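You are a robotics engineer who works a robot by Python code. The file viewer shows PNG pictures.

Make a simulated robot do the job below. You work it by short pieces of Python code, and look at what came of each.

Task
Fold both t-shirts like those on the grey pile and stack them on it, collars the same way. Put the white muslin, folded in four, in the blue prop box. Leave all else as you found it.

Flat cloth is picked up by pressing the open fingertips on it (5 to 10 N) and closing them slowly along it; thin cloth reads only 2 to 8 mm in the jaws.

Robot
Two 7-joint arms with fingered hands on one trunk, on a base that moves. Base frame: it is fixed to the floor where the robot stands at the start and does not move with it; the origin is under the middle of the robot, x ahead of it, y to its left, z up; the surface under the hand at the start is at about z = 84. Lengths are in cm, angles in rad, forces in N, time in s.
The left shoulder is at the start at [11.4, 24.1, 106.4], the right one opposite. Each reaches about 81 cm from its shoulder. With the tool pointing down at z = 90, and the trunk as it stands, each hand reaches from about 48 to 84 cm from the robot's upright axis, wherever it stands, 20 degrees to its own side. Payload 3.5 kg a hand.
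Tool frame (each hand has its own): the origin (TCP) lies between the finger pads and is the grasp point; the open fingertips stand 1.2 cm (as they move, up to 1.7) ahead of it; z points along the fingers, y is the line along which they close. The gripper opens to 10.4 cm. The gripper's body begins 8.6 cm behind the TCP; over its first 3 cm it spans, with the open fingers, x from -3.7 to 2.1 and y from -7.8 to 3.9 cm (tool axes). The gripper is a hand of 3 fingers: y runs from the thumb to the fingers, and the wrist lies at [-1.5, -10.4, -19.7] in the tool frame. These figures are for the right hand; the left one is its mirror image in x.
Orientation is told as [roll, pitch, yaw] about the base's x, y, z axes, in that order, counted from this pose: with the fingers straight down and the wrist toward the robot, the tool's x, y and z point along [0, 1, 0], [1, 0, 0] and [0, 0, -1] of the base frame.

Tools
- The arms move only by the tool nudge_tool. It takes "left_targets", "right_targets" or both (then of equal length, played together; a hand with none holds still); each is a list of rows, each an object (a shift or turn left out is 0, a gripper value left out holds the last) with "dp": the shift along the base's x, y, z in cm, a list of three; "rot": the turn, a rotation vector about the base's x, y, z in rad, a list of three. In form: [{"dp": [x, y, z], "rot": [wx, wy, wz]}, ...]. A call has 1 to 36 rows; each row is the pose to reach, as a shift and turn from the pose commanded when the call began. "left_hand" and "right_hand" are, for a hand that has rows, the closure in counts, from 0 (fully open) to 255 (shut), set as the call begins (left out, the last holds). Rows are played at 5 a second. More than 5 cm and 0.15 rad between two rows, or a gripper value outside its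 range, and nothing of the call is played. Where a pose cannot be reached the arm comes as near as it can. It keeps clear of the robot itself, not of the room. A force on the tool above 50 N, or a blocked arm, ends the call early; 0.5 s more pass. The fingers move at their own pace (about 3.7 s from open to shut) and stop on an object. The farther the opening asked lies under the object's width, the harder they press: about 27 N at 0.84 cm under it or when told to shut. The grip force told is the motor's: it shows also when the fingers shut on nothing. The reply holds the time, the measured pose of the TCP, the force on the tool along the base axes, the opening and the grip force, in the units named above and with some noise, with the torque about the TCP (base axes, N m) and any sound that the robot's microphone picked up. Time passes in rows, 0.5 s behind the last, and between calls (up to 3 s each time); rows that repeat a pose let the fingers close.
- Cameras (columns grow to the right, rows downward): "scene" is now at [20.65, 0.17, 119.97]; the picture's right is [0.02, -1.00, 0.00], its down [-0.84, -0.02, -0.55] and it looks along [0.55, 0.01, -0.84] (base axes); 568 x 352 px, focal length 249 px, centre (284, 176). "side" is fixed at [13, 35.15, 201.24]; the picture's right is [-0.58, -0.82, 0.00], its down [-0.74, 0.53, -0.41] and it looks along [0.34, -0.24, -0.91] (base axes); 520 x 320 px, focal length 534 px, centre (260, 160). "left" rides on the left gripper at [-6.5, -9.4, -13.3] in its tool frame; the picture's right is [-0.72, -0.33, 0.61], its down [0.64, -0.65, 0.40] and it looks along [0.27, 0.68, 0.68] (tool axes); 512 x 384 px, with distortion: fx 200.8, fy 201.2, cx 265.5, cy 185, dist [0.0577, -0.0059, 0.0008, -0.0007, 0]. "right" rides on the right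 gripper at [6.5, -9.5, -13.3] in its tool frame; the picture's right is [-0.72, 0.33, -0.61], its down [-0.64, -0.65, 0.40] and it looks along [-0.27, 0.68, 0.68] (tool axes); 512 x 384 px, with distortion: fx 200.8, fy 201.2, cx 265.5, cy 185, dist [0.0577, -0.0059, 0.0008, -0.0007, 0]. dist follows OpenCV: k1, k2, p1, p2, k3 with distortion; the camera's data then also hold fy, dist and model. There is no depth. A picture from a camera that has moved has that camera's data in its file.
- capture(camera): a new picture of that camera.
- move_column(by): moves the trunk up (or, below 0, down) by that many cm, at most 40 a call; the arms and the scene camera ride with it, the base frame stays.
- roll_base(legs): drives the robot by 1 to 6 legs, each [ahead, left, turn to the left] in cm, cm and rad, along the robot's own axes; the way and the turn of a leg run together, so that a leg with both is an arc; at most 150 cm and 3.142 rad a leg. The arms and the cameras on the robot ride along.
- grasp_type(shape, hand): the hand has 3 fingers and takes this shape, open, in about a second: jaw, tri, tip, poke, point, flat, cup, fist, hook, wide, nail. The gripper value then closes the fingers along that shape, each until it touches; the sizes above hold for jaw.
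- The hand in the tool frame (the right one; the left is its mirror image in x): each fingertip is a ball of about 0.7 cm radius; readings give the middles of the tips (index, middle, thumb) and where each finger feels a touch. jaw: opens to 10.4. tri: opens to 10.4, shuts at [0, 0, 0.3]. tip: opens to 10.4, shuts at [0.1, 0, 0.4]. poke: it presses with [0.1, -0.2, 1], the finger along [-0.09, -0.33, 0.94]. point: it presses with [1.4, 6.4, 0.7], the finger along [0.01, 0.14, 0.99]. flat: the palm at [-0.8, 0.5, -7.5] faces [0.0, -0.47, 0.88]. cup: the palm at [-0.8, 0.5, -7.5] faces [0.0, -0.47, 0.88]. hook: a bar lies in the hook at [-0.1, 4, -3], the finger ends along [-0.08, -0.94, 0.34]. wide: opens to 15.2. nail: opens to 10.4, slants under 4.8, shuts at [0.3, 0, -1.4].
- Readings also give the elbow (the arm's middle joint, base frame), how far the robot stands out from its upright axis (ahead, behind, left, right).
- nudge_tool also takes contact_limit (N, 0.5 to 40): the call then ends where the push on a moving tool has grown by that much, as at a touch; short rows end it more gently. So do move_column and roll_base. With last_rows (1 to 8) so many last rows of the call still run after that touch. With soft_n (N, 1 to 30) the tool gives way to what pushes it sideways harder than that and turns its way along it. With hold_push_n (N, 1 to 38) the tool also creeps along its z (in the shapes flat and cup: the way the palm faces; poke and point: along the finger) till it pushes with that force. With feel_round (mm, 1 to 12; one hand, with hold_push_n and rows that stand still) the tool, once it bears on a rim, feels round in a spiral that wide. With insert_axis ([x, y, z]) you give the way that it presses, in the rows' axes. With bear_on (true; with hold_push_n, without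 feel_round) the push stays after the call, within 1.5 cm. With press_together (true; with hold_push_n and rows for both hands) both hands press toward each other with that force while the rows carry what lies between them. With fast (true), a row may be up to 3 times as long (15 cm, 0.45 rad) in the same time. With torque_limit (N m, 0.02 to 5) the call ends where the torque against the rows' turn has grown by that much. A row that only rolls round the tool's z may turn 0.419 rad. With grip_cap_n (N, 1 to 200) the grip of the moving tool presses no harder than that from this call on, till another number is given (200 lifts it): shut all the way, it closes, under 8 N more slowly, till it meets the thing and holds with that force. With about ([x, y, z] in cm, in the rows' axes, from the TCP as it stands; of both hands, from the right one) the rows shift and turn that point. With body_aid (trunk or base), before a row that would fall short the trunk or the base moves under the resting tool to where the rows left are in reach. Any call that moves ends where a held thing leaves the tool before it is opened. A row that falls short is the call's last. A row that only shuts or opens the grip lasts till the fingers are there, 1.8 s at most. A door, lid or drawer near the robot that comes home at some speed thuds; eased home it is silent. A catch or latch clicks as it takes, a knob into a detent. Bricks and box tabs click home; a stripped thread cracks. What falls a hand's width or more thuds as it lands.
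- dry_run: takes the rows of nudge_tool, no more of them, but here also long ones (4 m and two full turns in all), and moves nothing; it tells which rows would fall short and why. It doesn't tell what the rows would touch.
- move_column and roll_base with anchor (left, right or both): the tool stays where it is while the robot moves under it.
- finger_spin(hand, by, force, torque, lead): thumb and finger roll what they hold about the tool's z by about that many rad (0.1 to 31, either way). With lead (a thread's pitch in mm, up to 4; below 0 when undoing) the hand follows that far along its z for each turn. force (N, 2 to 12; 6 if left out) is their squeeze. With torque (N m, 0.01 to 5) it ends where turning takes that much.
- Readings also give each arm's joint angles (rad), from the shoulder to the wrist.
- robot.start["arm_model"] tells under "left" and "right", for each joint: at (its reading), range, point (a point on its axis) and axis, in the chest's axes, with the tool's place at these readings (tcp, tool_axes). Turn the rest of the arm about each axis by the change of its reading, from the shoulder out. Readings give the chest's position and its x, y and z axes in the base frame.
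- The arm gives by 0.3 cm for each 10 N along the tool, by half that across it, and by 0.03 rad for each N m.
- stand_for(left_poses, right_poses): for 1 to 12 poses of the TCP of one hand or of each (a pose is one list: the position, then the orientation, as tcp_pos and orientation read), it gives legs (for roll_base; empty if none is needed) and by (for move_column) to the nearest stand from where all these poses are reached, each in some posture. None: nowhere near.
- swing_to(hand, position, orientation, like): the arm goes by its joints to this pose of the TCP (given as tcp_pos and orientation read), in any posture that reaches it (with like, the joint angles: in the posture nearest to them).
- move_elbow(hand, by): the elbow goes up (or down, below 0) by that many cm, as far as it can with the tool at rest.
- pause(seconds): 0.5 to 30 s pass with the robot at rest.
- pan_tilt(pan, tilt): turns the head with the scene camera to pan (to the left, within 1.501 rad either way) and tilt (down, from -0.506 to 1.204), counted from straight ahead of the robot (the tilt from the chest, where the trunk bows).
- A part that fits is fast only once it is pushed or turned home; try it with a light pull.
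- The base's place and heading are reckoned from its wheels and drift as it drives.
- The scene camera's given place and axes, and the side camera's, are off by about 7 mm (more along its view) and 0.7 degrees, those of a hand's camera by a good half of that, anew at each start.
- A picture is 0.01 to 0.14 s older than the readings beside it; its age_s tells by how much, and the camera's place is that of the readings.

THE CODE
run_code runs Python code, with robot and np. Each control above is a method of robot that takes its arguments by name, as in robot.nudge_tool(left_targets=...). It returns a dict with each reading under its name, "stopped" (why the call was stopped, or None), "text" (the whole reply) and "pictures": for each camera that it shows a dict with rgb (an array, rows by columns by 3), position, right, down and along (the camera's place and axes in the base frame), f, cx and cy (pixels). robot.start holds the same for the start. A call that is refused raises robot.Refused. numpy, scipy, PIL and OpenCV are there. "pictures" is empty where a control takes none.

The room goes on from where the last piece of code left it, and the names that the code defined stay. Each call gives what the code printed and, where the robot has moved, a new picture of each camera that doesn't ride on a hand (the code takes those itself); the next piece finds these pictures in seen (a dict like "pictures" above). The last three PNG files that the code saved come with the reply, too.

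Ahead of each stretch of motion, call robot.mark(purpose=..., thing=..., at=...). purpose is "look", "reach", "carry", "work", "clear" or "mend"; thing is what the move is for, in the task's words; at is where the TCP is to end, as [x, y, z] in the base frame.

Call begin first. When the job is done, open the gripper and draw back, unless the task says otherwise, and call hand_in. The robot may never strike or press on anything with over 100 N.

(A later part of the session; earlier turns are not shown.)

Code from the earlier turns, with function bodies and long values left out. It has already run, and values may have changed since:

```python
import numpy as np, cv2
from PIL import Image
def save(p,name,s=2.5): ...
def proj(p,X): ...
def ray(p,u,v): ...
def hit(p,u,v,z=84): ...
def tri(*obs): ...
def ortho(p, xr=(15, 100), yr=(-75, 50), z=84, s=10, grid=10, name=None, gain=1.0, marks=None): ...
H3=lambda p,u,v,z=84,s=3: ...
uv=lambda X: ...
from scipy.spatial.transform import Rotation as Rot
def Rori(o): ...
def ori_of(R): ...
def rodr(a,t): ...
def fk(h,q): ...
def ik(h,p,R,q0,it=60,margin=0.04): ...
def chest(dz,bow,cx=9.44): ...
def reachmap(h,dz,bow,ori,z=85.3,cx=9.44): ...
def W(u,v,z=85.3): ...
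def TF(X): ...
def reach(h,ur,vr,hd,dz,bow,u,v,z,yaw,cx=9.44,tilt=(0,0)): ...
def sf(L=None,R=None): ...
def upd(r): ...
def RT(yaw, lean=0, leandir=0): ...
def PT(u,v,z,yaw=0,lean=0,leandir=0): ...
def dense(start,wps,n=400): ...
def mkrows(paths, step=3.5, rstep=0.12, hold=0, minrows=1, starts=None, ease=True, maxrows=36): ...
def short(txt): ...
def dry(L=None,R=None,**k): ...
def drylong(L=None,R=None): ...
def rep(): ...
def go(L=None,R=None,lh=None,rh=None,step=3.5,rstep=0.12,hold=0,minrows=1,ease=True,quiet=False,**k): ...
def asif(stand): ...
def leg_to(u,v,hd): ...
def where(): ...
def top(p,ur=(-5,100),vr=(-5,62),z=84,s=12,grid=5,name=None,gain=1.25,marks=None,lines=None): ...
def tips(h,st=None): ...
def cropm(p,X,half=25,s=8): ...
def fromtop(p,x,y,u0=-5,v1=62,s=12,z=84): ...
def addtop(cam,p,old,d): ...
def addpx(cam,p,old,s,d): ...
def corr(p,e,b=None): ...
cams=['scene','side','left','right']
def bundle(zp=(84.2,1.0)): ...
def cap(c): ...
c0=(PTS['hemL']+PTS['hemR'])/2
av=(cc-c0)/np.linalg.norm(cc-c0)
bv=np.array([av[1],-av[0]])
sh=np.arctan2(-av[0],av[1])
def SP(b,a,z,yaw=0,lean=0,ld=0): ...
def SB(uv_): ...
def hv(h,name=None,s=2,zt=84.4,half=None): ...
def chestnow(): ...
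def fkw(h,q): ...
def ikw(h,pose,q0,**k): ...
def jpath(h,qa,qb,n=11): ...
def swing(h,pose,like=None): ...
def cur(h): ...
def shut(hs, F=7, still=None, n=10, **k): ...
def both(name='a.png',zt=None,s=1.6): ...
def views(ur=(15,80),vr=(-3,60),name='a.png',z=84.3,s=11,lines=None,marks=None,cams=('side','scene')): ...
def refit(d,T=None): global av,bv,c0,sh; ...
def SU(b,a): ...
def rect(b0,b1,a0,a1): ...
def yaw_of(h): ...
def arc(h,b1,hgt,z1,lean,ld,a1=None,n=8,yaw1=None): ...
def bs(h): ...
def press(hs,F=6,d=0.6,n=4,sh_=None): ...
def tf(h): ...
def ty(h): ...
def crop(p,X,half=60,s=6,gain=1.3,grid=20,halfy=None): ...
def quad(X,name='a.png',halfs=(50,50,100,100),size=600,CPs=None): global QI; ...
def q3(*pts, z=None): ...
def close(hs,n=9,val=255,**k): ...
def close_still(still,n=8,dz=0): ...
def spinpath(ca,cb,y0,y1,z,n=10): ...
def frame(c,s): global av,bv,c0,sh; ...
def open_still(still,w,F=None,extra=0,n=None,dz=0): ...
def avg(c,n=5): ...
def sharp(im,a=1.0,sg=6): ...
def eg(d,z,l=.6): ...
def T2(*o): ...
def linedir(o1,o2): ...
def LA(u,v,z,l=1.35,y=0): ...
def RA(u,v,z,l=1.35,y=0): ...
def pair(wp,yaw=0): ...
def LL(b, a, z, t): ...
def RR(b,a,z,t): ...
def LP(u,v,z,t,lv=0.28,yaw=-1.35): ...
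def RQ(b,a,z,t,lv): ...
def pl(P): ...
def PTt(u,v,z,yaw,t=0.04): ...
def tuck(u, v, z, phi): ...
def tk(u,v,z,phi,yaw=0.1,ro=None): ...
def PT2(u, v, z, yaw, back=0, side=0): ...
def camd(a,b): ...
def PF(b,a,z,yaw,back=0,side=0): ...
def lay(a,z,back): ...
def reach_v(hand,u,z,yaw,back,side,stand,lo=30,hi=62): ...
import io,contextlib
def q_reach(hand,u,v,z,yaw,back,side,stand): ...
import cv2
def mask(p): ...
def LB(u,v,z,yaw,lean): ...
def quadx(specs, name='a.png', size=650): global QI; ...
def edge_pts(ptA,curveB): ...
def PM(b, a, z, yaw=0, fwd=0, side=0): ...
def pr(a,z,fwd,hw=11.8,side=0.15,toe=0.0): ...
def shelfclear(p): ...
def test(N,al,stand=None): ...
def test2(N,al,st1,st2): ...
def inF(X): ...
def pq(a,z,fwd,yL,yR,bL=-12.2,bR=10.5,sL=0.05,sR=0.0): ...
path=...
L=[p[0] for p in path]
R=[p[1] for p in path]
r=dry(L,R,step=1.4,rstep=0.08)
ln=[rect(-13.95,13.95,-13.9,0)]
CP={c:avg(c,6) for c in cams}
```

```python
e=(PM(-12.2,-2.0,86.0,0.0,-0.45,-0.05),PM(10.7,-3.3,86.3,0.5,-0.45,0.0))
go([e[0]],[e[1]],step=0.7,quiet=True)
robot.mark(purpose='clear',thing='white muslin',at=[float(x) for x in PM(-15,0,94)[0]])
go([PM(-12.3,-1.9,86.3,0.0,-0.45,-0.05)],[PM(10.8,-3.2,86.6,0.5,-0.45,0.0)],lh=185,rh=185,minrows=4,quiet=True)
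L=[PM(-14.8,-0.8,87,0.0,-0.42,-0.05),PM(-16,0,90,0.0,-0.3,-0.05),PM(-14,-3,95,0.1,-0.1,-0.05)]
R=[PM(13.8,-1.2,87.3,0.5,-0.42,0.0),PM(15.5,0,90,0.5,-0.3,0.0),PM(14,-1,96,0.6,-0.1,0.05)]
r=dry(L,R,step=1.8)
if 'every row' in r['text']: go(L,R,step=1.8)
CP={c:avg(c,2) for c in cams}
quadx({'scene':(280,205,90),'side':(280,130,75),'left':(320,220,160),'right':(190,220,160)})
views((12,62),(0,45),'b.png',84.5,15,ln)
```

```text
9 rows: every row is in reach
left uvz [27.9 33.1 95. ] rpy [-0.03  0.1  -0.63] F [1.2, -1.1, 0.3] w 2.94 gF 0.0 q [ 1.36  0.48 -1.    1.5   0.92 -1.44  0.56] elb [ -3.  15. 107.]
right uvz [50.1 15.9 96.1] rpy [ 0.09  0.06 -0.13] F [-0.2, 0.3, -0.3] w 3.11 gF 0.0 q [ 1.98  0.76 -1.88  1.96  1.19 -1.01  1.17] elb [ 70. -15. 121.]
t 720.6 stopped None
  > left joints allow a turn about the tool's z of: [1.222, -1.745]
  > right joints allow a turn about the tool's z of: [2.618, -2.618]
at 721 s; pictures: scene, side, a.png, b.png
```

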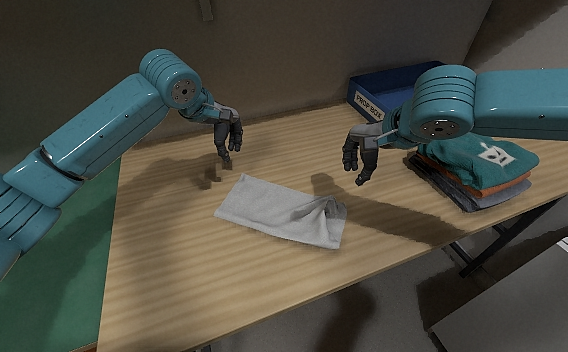

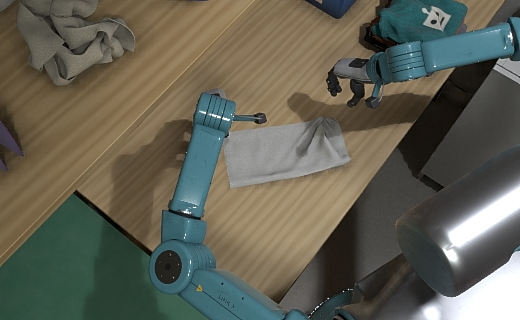

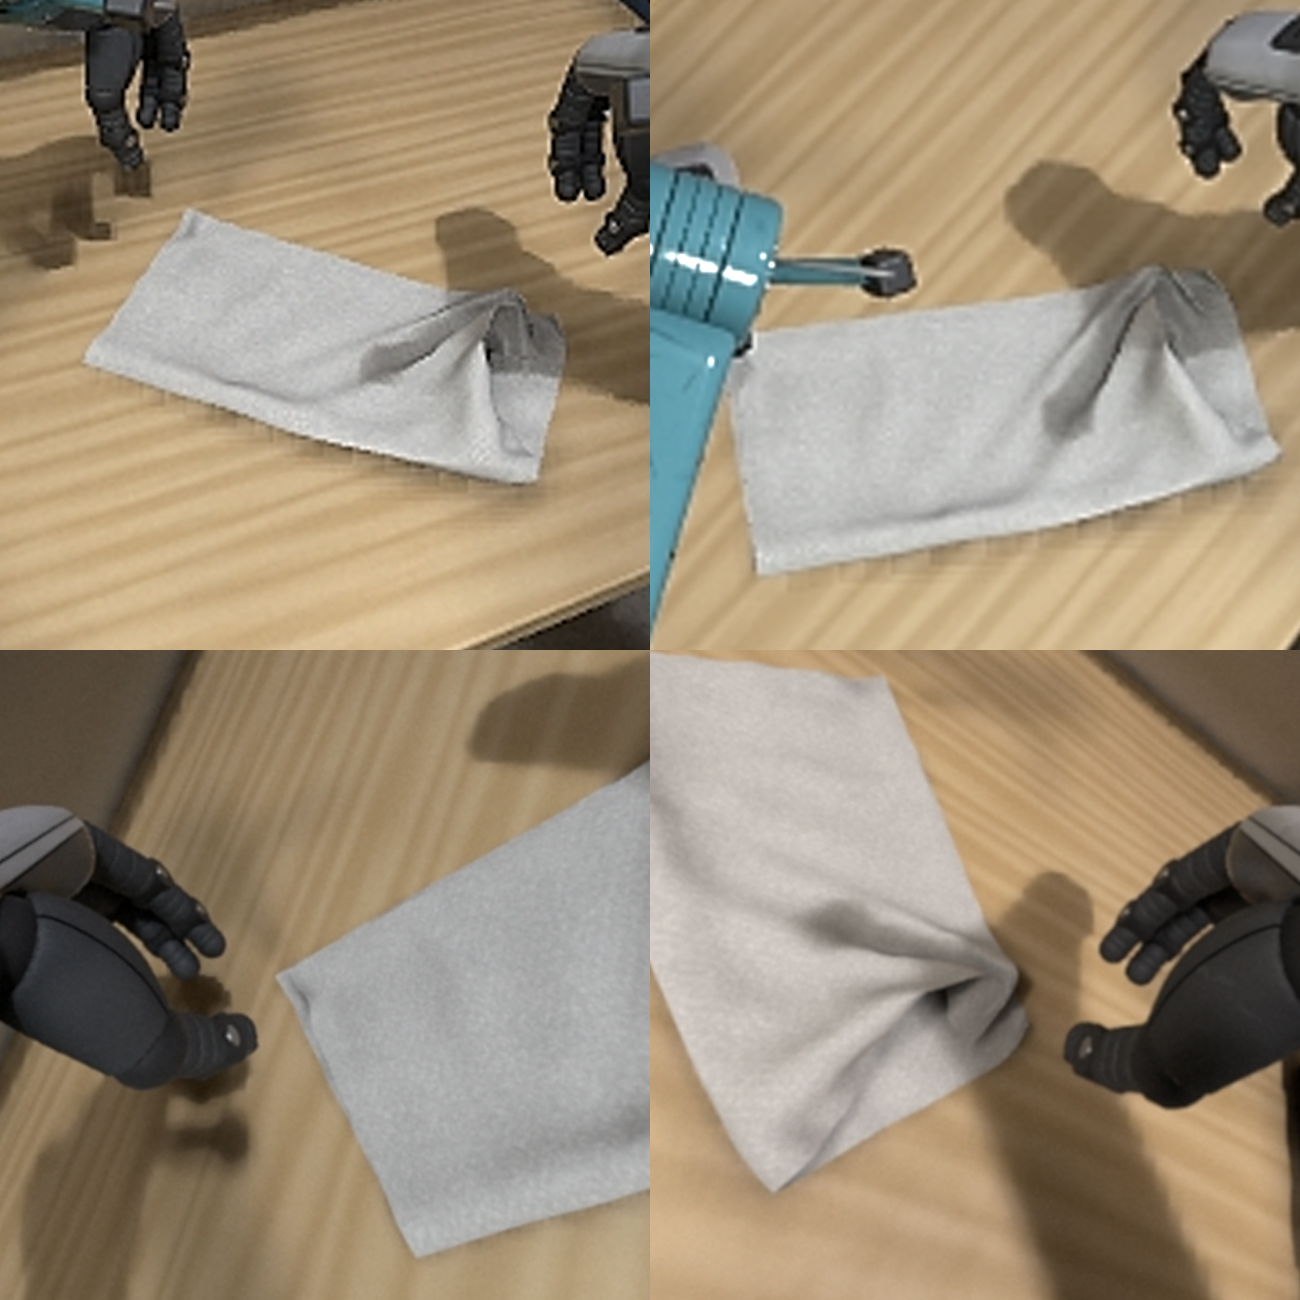

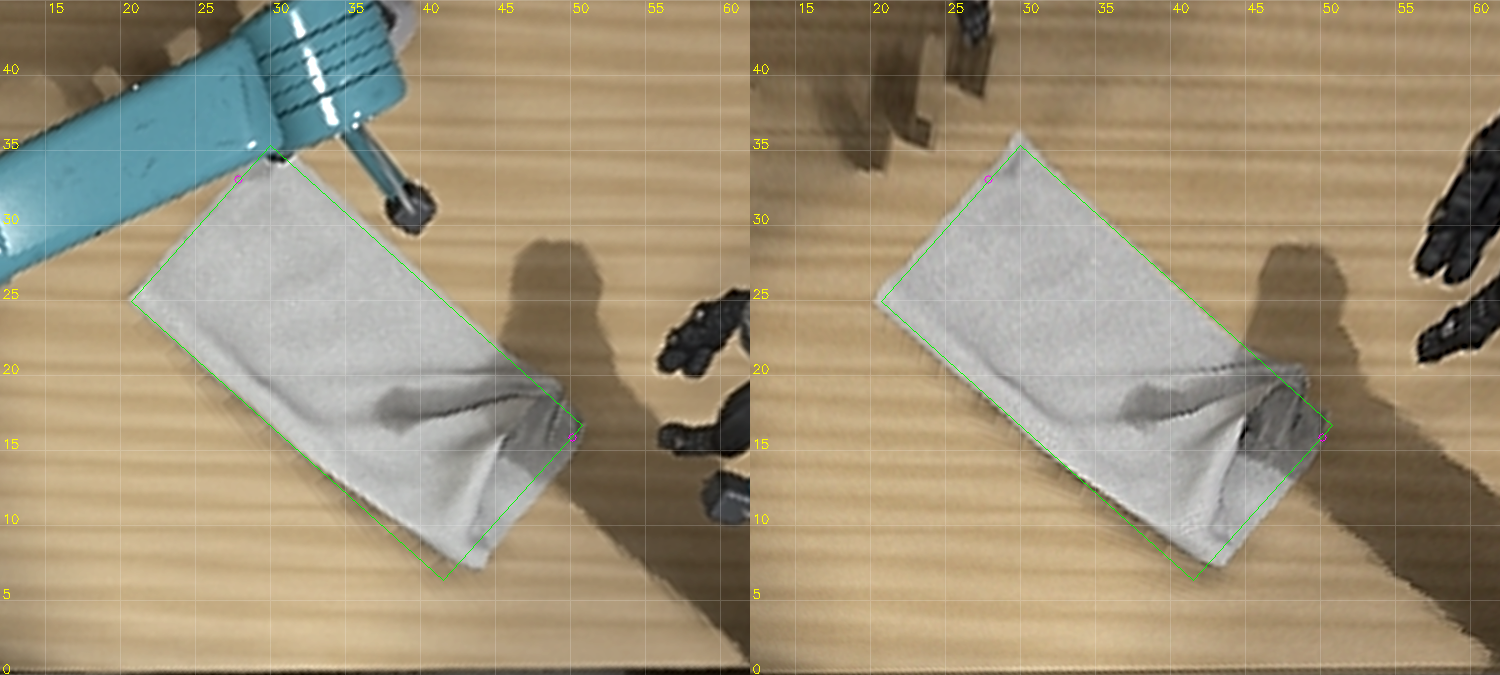

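```python
CP={c:avg(c,8) for c in cams}
def enh(p,x0,y0,w,h,s,lo=70,g=2.0):
    im=p['rgb'][y0:y0+h,x0:x0+w].astype(np.float32)
    im=cv2.resize(im,None,fx=s,fy=s,interpolation=cv2.INTER_CUBIC)
    im=im+0.8*(im-cv2.GaussianBlur(im,(0,0),s*1.2))
    return np.clip((im-lo)*g,0,255).astype(np.uint8)
a=enh(CP['right'],80,180,150,150,6,50,1.9);b=enh(CP['scene'],295,185,60,70,900/70,50,1.9)
Image.fromarray(np.hstack([a,b[:900]])).save('a.png')
Image.fromarray(enh(CP['side'],300,105,60,70,12,50,1.9)).save('b.png')
```

```text
at 721 s; pictures: a.png, b.png
```

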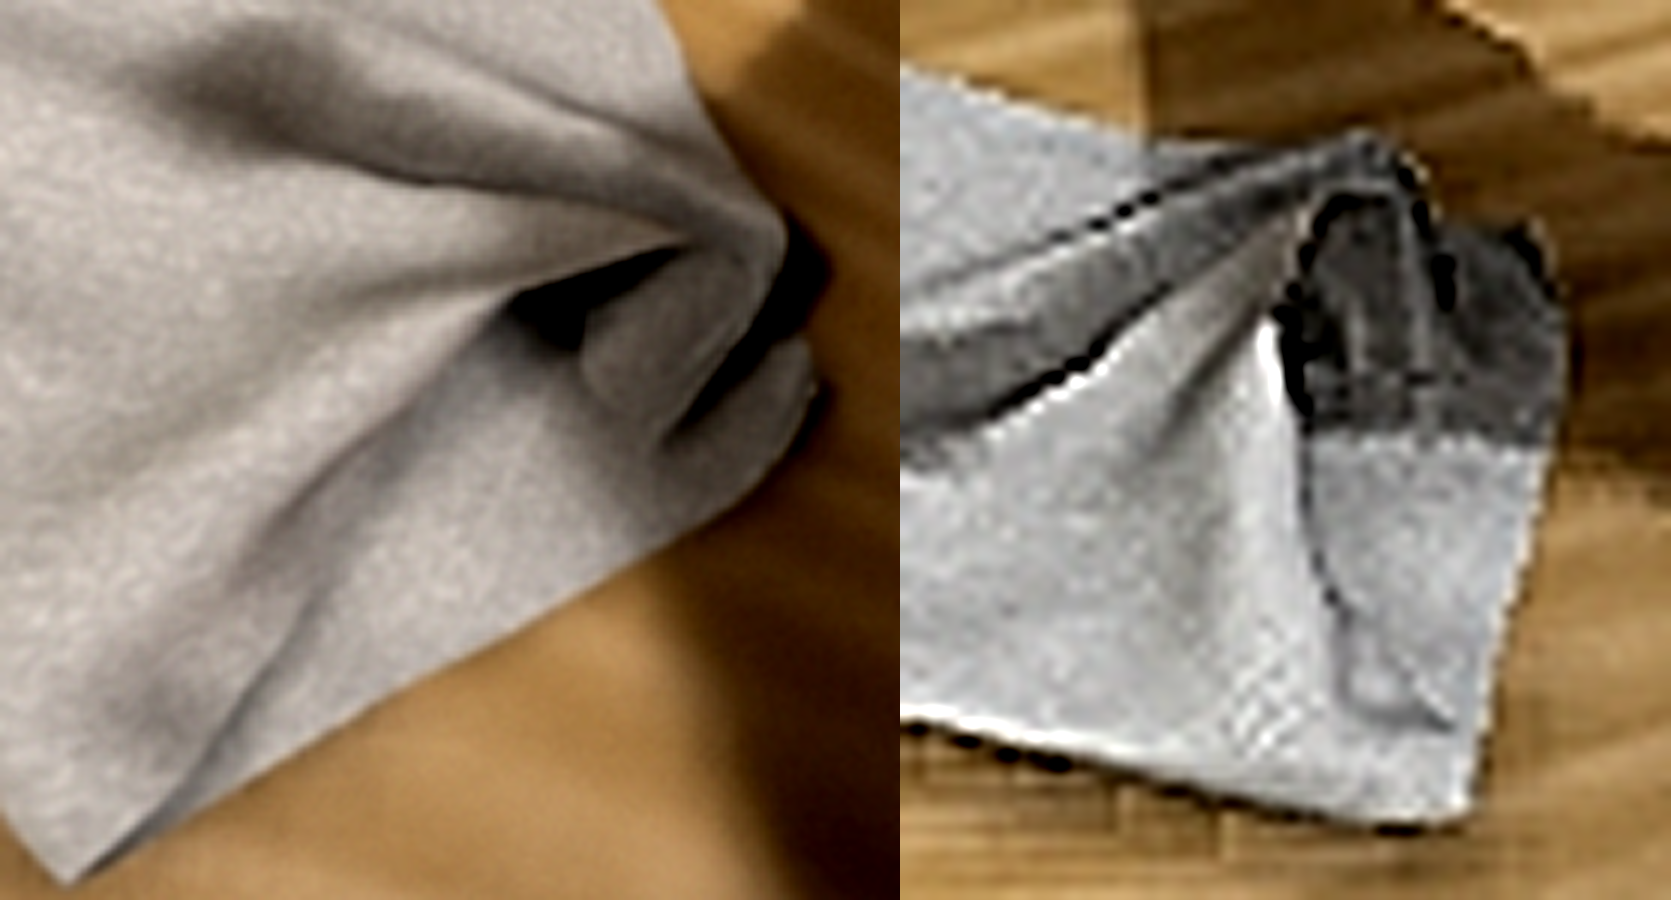

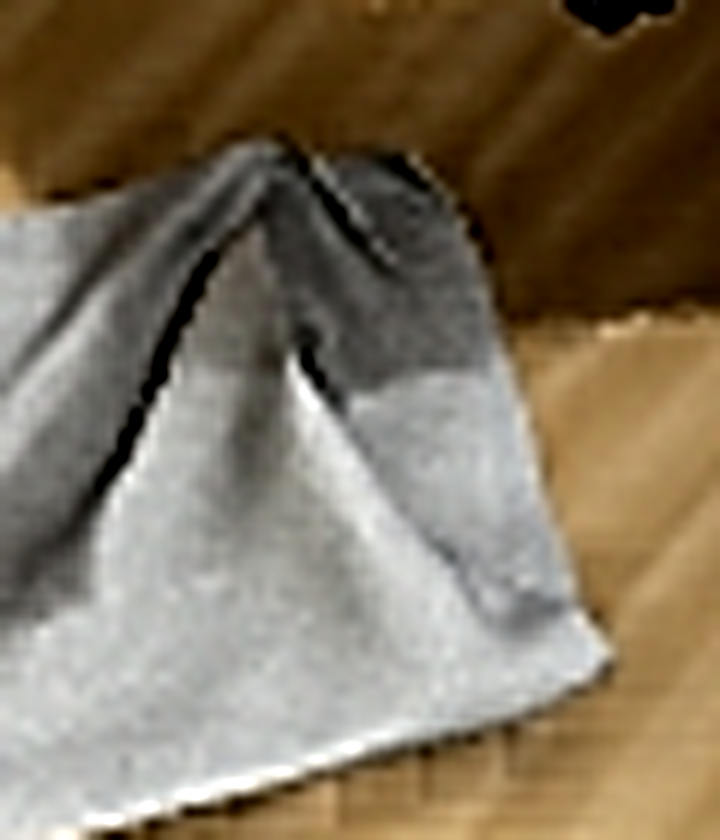

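```python
def T3(**k):
    X,e=tri(*[(CP[c],x,y) for c,(x,y) in k.items()]);return inF(TF(X)),np.round(e,2)
print('apex',T3(right=(210.8,219.2),scene=(331.6,195.9),side=(322.1,117.1)))
print('tip',T3(right=(190,255),scene=(336.2,215.3),side=(333.3,128.8)),T3(right=(190,255),scene=(336.2,215.3)))
print('inner',T3(right=(177.5,238.3),scene=(330.4,213.4)))
print('ridge',T3(right=(165,229),scene=(323.8,209.5),side=(324.2,134.2)))
print('ridge top',T3(right=(194,220),scene=(327.5,200.5),side=(321.7,123)))
print('bottom corner',T3(right=(215,238),scene=(343.5,203),side=(333,118)),T3(right=(215,247),scene=(346.8,210),side=(340,125)))
print('fold end',T3(right=(91.5,327),scene=(339,248),side=(351,160)))
print('side edge',inF(TF(hit(CP['right'],80+320/6,180+590/6,84.6))),inF(TF(hit(CP['right'],80+500/6,180+330/6,84.8))))
```

```text
apex (array([10.3, -0.6, 87. ]), array([0.03, 0.25, 0.22]))
tip (array([12.8, -3.3, 84.3]), array([0.25, 0.65, 0.6 ])) (array([12.6, -3.1, 83.4]), array([0.35, 0.35]))
inner (array([10.9, -4.2, 84.9]), array([0.13, 0.13]))
ridge (array([ 9.7, -5.6, 87.7]), array([0.07, 0.22, 0.24]))
ridge top (array([ 9.8, -2.5, 87.4]), array([0.07, 0.28, 0.33]))
bottom corner (array([13. , -0.8, 86.2]), array([0.46, 0.35, 0.29])) (array([14.2, -1.7, 85.4]), array([1.19, 0.4 , 0.84]))
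fold end (array([ 14.9, -12.3,  85.7]), array([0.04, 0.2 , 0.21]))
side edge [12.7 -8.9 84.6] [ 9.8 -5.3 84.8]
at 721 s; pictures: none, as the robot has not moved
```

```python
c1,s1=c0.copy(),sh
Pm=c0+0.3*bv-6.85*av
frame(Pm,s1+np.pi/2);print(Pm,sh)
def pp(z,hw=4.85,toe=0.17,side=0.24,fwd=0.0,a=0,b0=0): return PM(b0-hw,a,z,-toe,fwd,-side),PM(b0+hw,a,z,toe,fwd,side)
print(camd(*pp(86)))
path=[pp(95),pp(85.2),pp(92),pp(102)]
for st in [(19.2,-29,-0.35),(40,-27.5,0.1),(54,-27.5,0.35),(58,-27.5,0.3)]:
    f=asif(st)
    with contextlib.redirect_stdout(io.StringIO()): r=drylong(f([p[0] for p in path]),f([p[1] for p in path]))
    print(st,r['text'][:220].replace('\n',' '))
for h,p in zip(('left','right'),pp(85.2)):
    t=np.array([[0.63,2.2,0.37],[-1.09,2.2,0.43],[0,-2.3,0.31]])*([-1,1,1] if h=='left' else [1,1,1])
    print(h,[inF(TF(p[0]+p[1]@x)) for x in t])
```

```text
[36.05549532 20.69549445] 0.8407963267948966
6.684149132033156
(19.2, -29, -0.35) every row is in reach left fingertips at the last pose, as now bent (base frame): [[51.1, 1.1, 101.8], [49.8, 2.2, 101.4], [48.0, -2.1, 101.6]] right fingertips at the last pose, as now bent (base frame): [[58.0, -2.1, 1
(40, -27.5, 0.1) every row is in reach left fingertips at the last pose, as now bent (base frame): [[48.6, 0.1, 101.8], [47.9, 1.6, 101.4], [44.4, -1.5, 101.6]] right fingertips at the last pose, as now bent (base frame): [[53.4, -5.8, 1
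(54, -27.5, 0.35) every row is in reach left fingertips at the last pose, as now bent (base frame): [[52.8, 1.2, 101.8], [52.5, 2.8, 101.4], [48.4, 0.7, 101.6]] right fingertips at the last pose, as now bent (base frame): [[55.9, -5.7, 10
(58, -27.5, 0.3) every row is in reach left fingertips at the last pose, as now bent (base frame): [[54.1, 7.5, 101.8], [53.7, 9.1, 101.4], [49.7, 6.8, 101.6]] right fingertips at the last pose, as now bent (base frame): [[57.6, 0.8, 101
left [array([-3.8,  2.1, 85.1]), array([-5.4,  2.4, 84.6]), array([-5.2, -2.3, 84.8])]
right [array([ 3.8,  2.1, 85.1]), array([ 5.4,  2.4, 84.6]), array([ 5.2, -2.3, 84.8])]
at 721 s; pictures: scene, side
```

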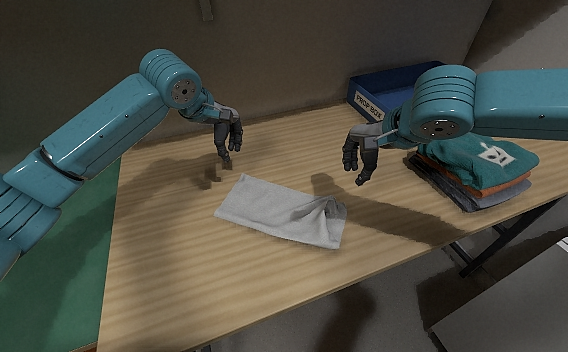

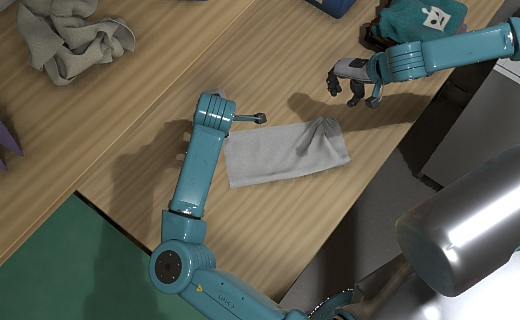

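```python
def pairpose(c,s,z,hw,toe,side,fwd):
    global c0,av,bv,sh
    keep=(c0.copy(),sh);frame(c,s);o=pp(z,hw,toe,side,fwd);frame(*keep);return o
path=[pairpose((38.5,23.8),-0.15,95,11,0.2,0.13,0),pairpose((37,22),0.45,93.5,7.3,0.2,0.2,0.02),pp(90,4.9,0.17,0.24,0.04),pp(87.3,4.85,0.17,0.24,0.04)]
L=[p[0] for p in path];R=[p[1] for p in path]
rows=mkrows({'left':L,'right':R},step=2.5,rstep=0.12,hold=0,minrows=1,ease=True)
def rowposes(rows,h):
    p,Rm=cur(h);return [(p+np.array(r['dp']),Rot.from_rotvec(r['rot']).as_matrix()@Rm) for r in rows[h]]
print([camd(a,b).round(1) for a,b in zip(rowposes(rows,'left'),rowposes(rows,'right'))])
r=dry(L,R,step=2.5)
```

```text
[np.float64(20.3), np.float64(18.9), np.float64(17.7), np.float64(16.9), np.float64(16.0), np.float64(14.9), np.float64(13.8), np.float64(12.7), np.float64(11.8), np.float64(10.9), np.float64(9.6), np.float64(8.2), np.float64(7.2), np.float64(6.8), np.float64(6.7), np.float64(6.7)]
16 rows: every row is in reach
at 721 s; pictures: scene, side
```

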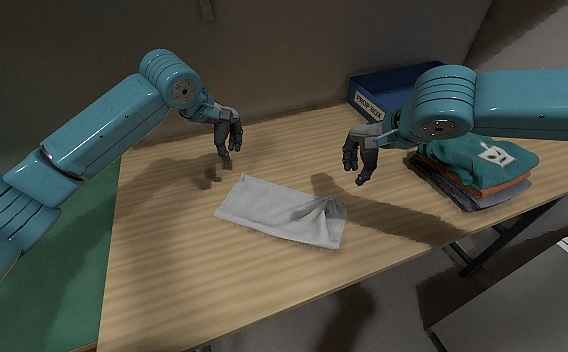

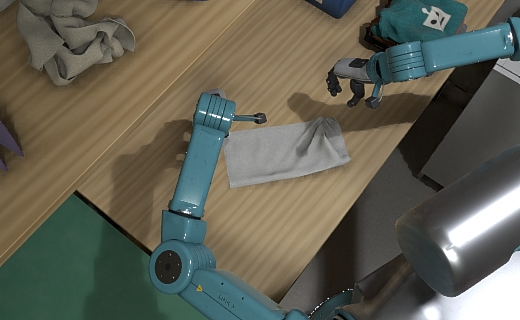

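```python
robot.mark(purpose='reach',thing='white muslin, middle line',at=[float(x) for x in pp(85.2)[0][0]])
go(L,R,lh=185,rh=185,step=2.5)
CP={c:avg(c,3) for c in cams}
both('b.png',zt=84.4)
ln=[rect(-6.85,6.85,-14.2,14.2),rect(-6.85,6.85,0,0)]
marks=[tuple(TF(t)[:2]) for h in('left','right') for t in tips(h)]
ims=[top(CP[c],(18,56),(3,40),z=84.5,s=18,lines=ln,marks=marks) for c in('left','right')]
Image.fromarray(np.hstack([np.array(i) for i in ims])).save('a.png')
```

```text
left uvz [32.9 17.1 87.2] rpy [-0.24 -0.07  0.67] F [1.2, 0.6, -0.2] w 2.94 gF 0.0 q [ 1.57  0.08 -1.77  1.75  0.88 -1.97  2.74] elb [ 10.  14. 111.]
right uvz [39.3 24.3 87.2] rpy [ 0.24 -0.08  1.01] F [-0.1, 0.1, 1.6] w 3.11 gF 0.1 q [ 1.5   0.23 -1.49  0.89  2.08 -1.08 -0.85] elb [ 58.  -4. 109.]
t 724.3 stopped None
  > left joints allow a turn about the tool's z of: [6.283, -0.349]
  > right joints allow a turn about the tool's z of: [2.618, -0.175]
at 724 s; pictures: scene, side, b.png, a.png
```

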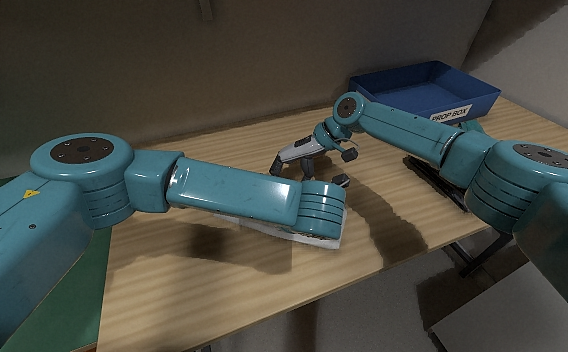

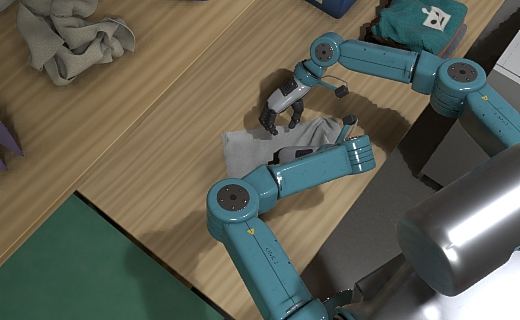

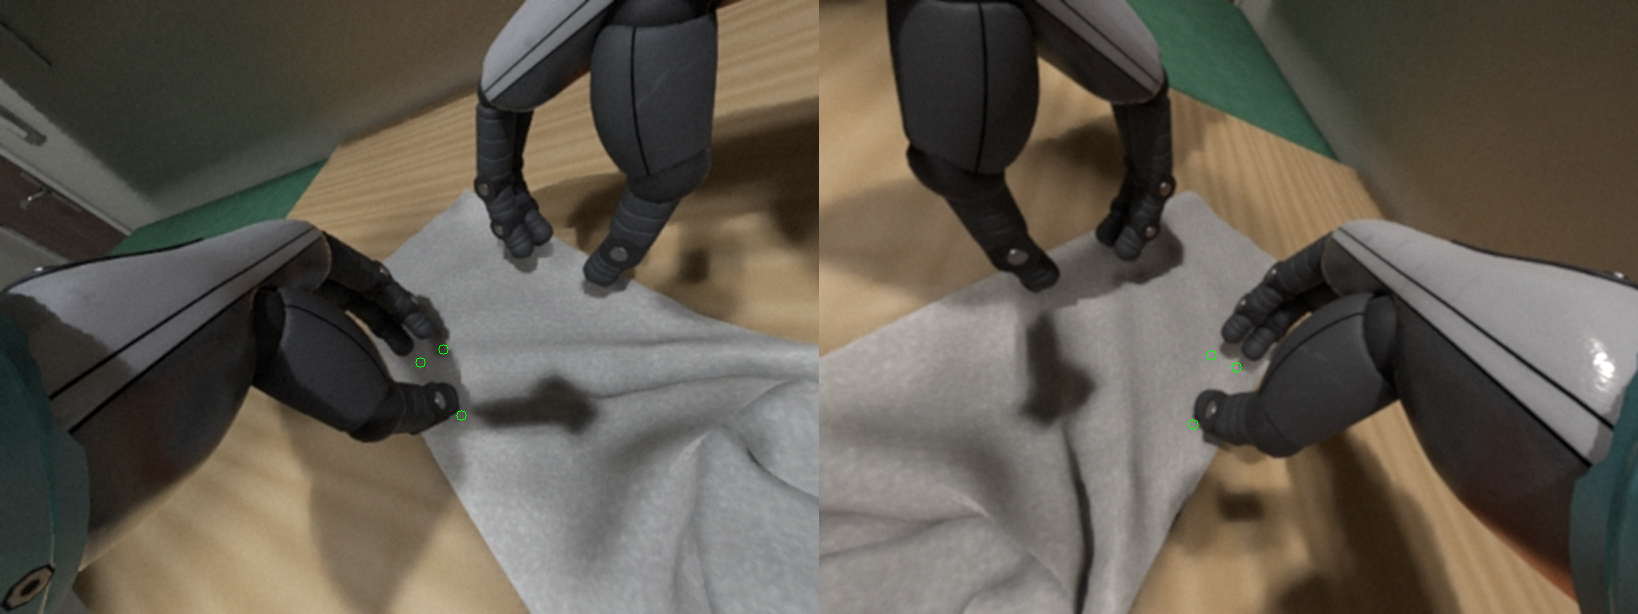

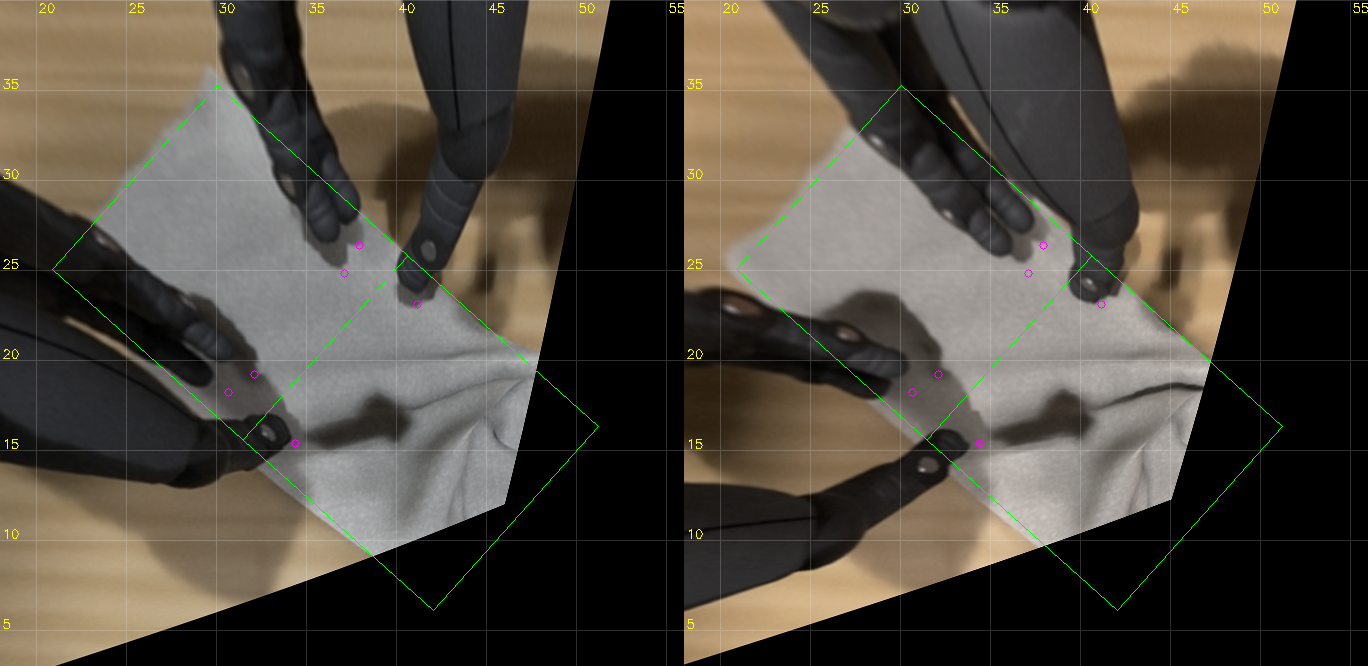

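```python
e=pp(85.7,4.85,0.17,0.24,0.04)
go([e[0]],[e[1]],step=0.8,quiet=True)
press(['left','right'],F=7,d=0.4,n=4);rep()
print([inF(TF(t)) for h in('left','right') for t in tips(h)])
shut(['left','right'],F=7,n=9)
CP={c:avg(c,2) for c in cams}
both('b.png',zt=84.4)
```

```text
left uvz [32.8 17.1 85.1] rpy [-0.24 -0.08  0.67] F [1.0, 0.9, 6.8] w 2.92 gF 0.1 q [ 1.54  0.07 -1.79  1.72  0.84 -1.95  2.74] elb [ 10.  14. 110.]
right uvz [39.2 24.4 85. ] rpy [ 0.22 -0.09  1.01] F [0.7, 0.6, 6.6] w 2.31 gF 1.7 q [ 1.46  0.22 -1.48  0.86  2.06 -1.05 -0.89] elb [ 58.  -4. 108.]
t 726.7 stopped None
  > left_mean force: [0.19, 0.41, 8.58]
  > right_mean force: [0.29, -0.19, 6.64]
  > left joints allow a turn about the tool's z of: [6.283, -0.349]
  > right joints allow a turn about the tool's z of: [2.443, -0.175]
[array([-3.7,  2. , 85.3]), array([-5.4,  2.4, 85. ]), array([-5.1, -2.2, 85. ]), array([ 3.9,  1.6, 85.3]), array([ 5.5,  2.2, 84.9]), array([ 4.9, -1.2, 85. ])]
left uvz [32.9 17.3 85.1] rpy [-0.24 -0.08  0.68] F [6.5, -0.8, 7.0] w 0.0 gF 27.4 q [ 1.54  0.07 -1.8   1.71  0.84 -1.95  2.74] elb [ 10.  14. 110.]
right uvz [38.9 24.1 85. ] rpy [ 0.23 -0.09  1.01] F [-6.0, 1.5, 10.1] w 0.13 gF 27.0 q [ 1.46  0.22 -1.48  0.88  2.05 -1.05 -0.88] elb [ 58.  -4. 108.]
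t 730.8 stopped None
  > left_mean force: [5.22, -0.56, 7.23]
  > left_touch: [-, [1.28, -0.03, 1.1], -]
  > right_mean force: [-3.48, 1.47, 8.27]
  > left joints allow a turn about the tool's z of: [6.283, -0.349]
  > right joints allow a turn about the tool's z of: [2.443, -0.175]
at 731 s; pictures: scene, side, b.png
```

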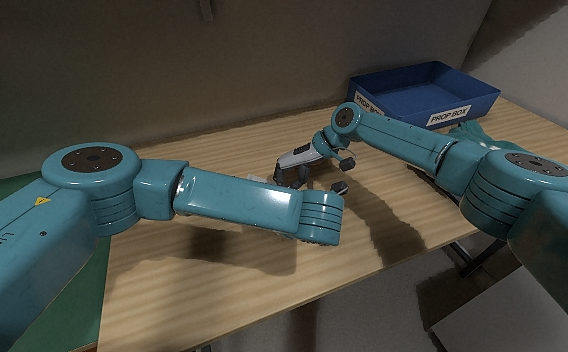

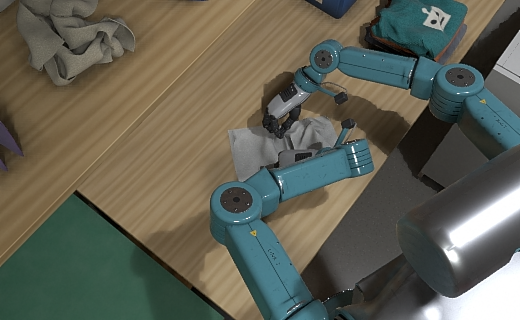

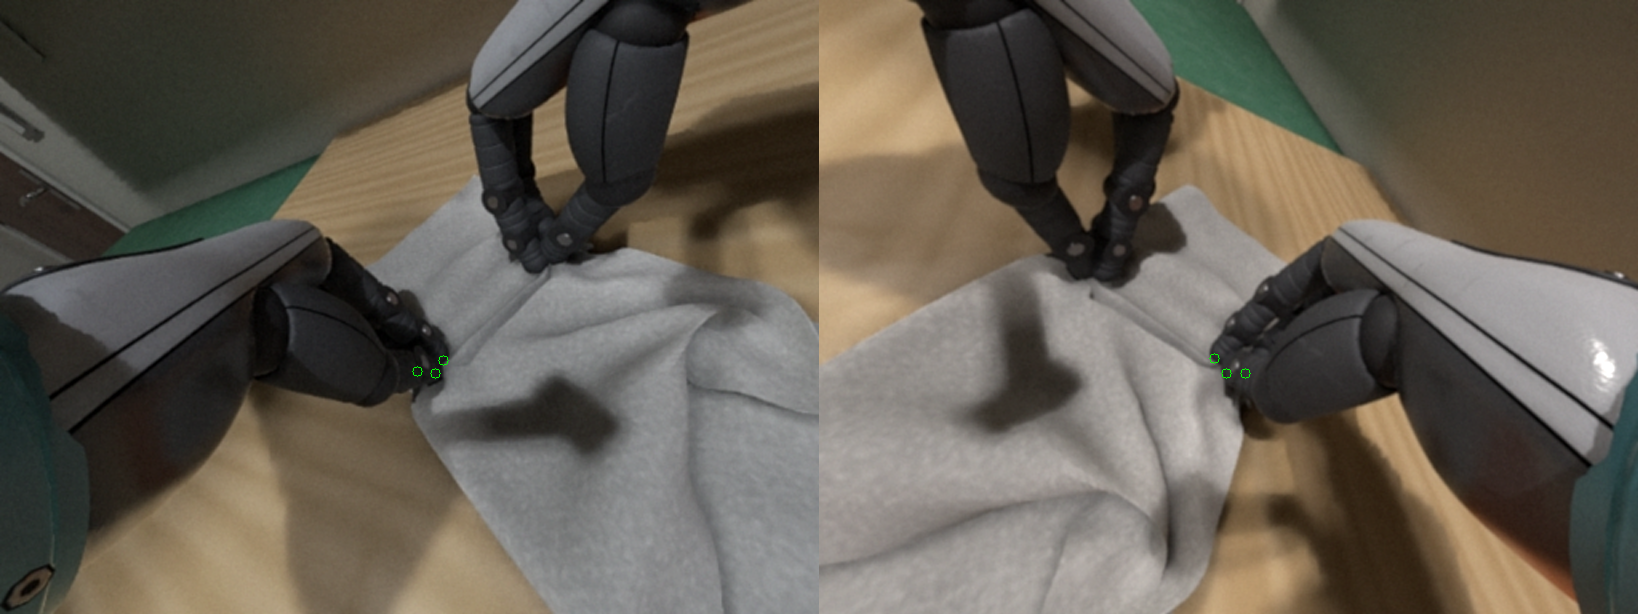

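```python
path=[pp(86.3,4.45,0.19,0.26,0.04),pp(89.5,4.4,0.2,0.27,0.04)]
print([camd(*p) for p in path])
robot.mark(purpose='work',thing='white muslin, second fold',at=[float(x) for x in pp(102)[0][0]])
go([p[0] for p in path],[p[1] for p in path],step=0.7)
CP={c:avg(c,2) for c in cams}
both('b.png')
```

```text
[np.float64(6.851524895536234), np.float64(7.235262085860091)]
left uvz [33.  17.4 89.3] rpy [-0.25 -0.09  0.65] F [1.8, 0.4, -0.6] w 0.0 gF 11.9 q [ 1.6   0.09 -1.74  1.78  0.87 -2.01  2.7 ] elb [ 10.  15. 112.]
right uvz [39.4 24.1 89.5] rpy [ 0.25 -0.08  1.03] F [-0.7, 0.1, 0.2] w 0.0 gF 12.9 q [ 1.52  0.23 -1.44  0.89  2.06 -1.14 -0.84] elb [ 58.  -4. 110.]
t 732.8 stopped None
  > left joints allow a turn about the tool's z of: [6.283, -0.349]
  > right joints allow a turn about the tool's z of: [2.618, -0.175]
at 734 s; pictures: scene, side, b.png
```

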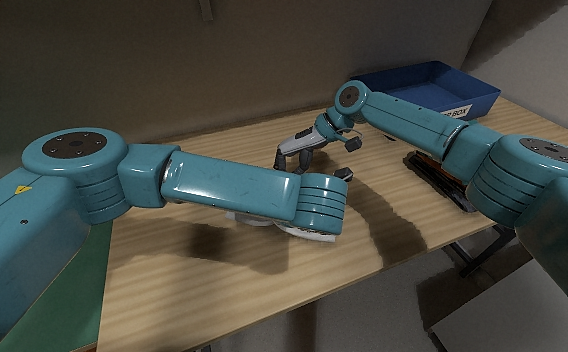

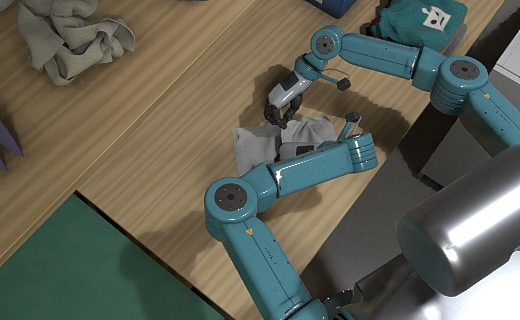

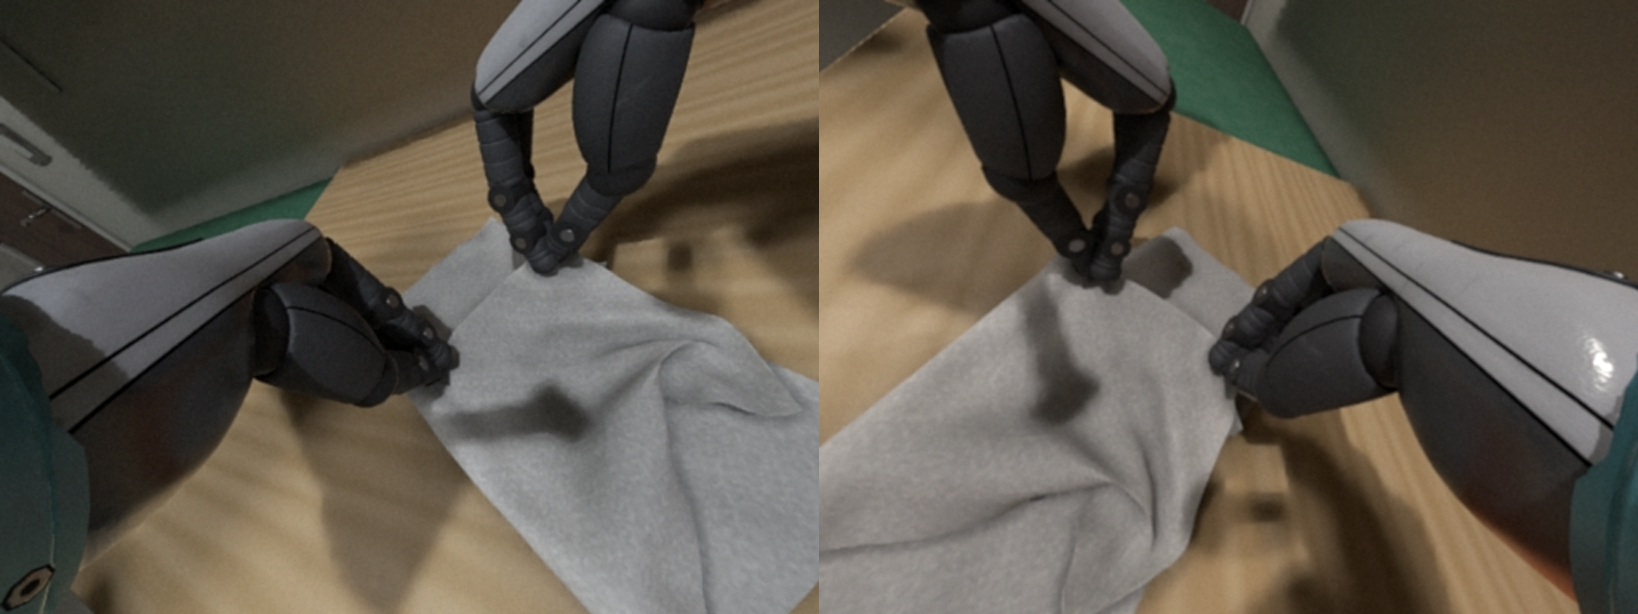

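```python
CP={c:avg(c,5) for c in cams}
quadx({'scene':(290,200,55),'side':(285,135,55),'left':(370,170,110),'right':(230,240,110)})
```

```text
at 734 s; pictures: a.png
```

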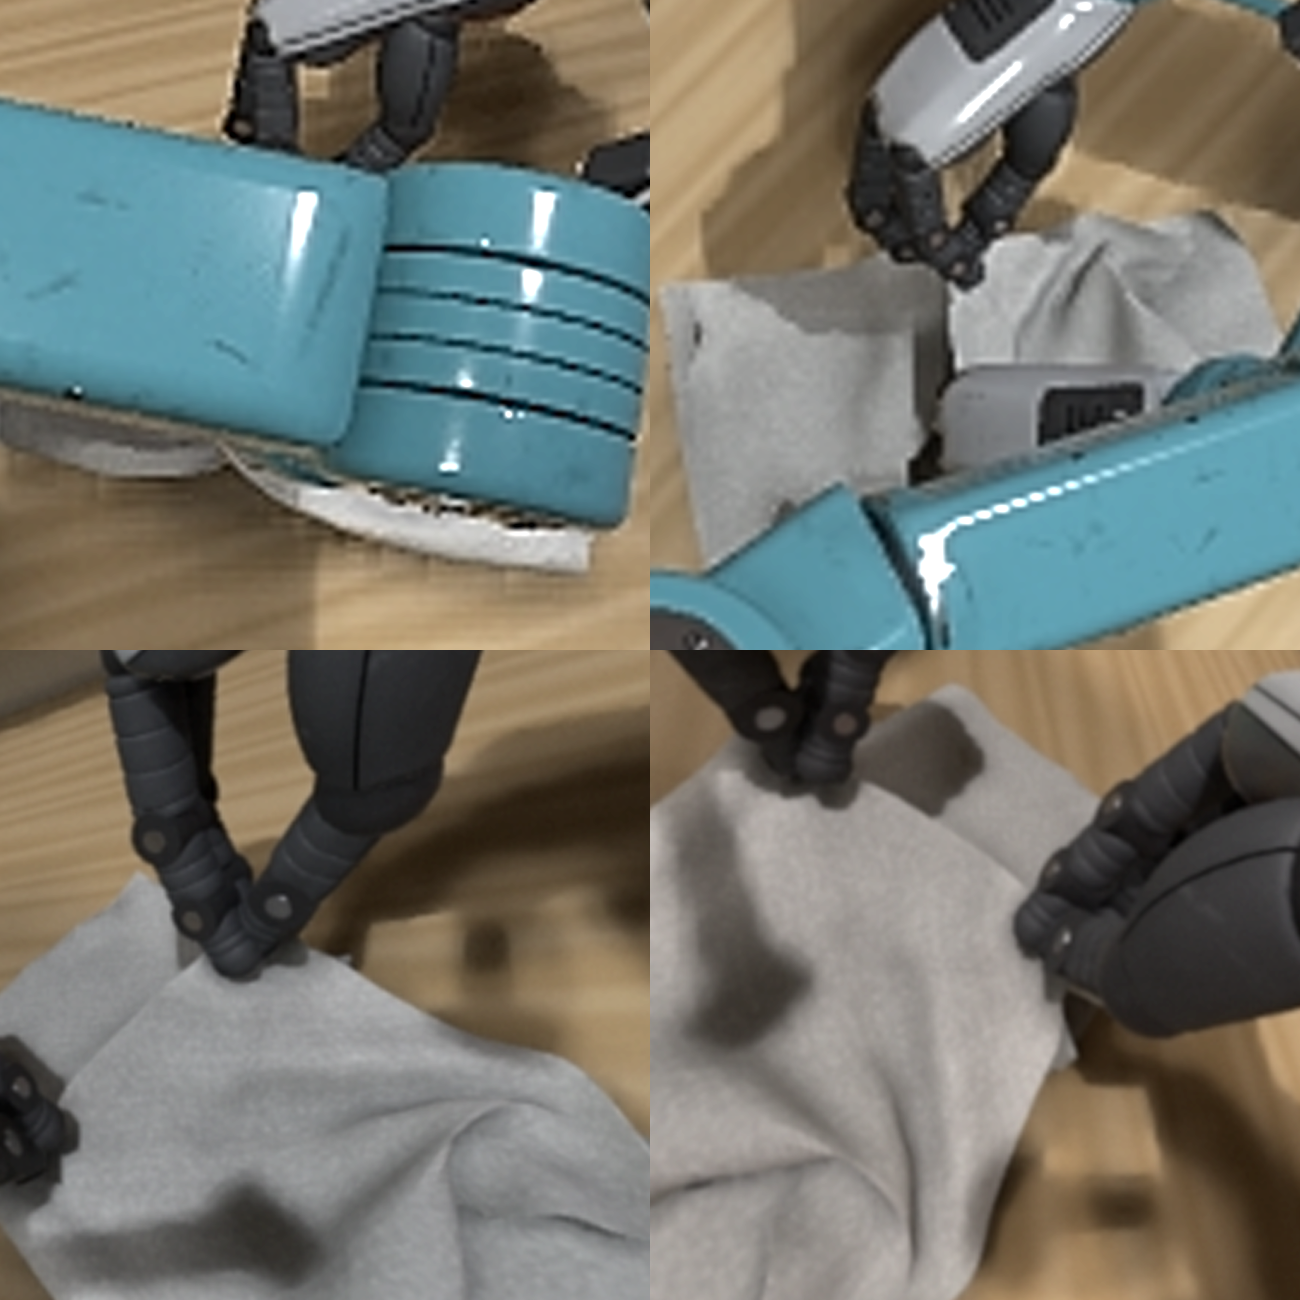

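```python
def qF(*p,**k):
    r=q3(*p,**k)
    return (inF(r[0]),r[1]) if isinstance(r,tuple) else inF(r)
print('notch',qF((348,958),(1075,1055)),qF((348,958),(1075,1055),(1010,238)))
print('far-left corner',qF((665,288),(137,873)),'near-left',qF((945,685),z=85))
print('bottom right corner',qF((1215,215),z=85),'near right',qF((588,570),z=85))
print(inF(tf('right')),inF(tf('left')))
```

```text
notch (array([ 7.4, -0.7, 86.5]), array([0.02, 0.02])) (array([ 6.4, -2.2, 88.6]), array([0.34, 0.56, 0.36]))
far-left corner (array([ 7.8, 11.7, 85.2]), array([0.12, 0.12])) near-left [-6.4 10.8 85. ]
bottom right corner [  7.5 -11.6  85. ] near right [ -4.2 -13.3  85. ]
[ 4.8 -0.2 89.5] [-4.5  0.1 89.3]
at 734 s; pictures: none, as the robot has not moved
```

```python
robot.mark(purpose='mend',thing='white muslin, middle line',at=[float(x) for x in pp(85.2)[1][0]])
l1=PM(-4.4,0,87.3,-0.2,0.04,-0.29);r1=PM(4.7,-0.3,87.2,0.2,0.04,0.22)
print(camd(l1,r1))
go([l1],[r1],step=0.9,quiet=True)
r2=PM(4.8,-0.4,86.9,0.2,0.04,0.22)
go(R=[r2],rh=192,minrows=4)
CP={c:avg(c,3) for c in cams}
quadx({'scene':(290,200,55),'side':(285,135,55),'left':(370,170,110),'right':(230,240,110)})
```

```text
7.128865944585827
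left uvz [33.2 17.3 87.3] rpy [-0.28 -0.09  0.65] F [1.6, 0.5, 0.2] w 0.0 gF 12.6 q [ 1.57  0.08 -1.79  1.78  0.83 -1.96  2.75] elb [ 10.  14. 111.]
right uvz [39.6 24.  86.9] rpy [ 0.21 -0.08  1.03] F [-0.1, -0.4, 0.9] w 2.5 gF 0.0 q [ 1.48  0.25 -1.45  0.93  2.02 -1.08 -0.85] elb [ 59.  -4. 109.]
t 736.0 stopped None
  > right joints allow a turn about the tool's z of: [2.618, -0.349]
at 736 s; pictures: scene, side, a.png
```

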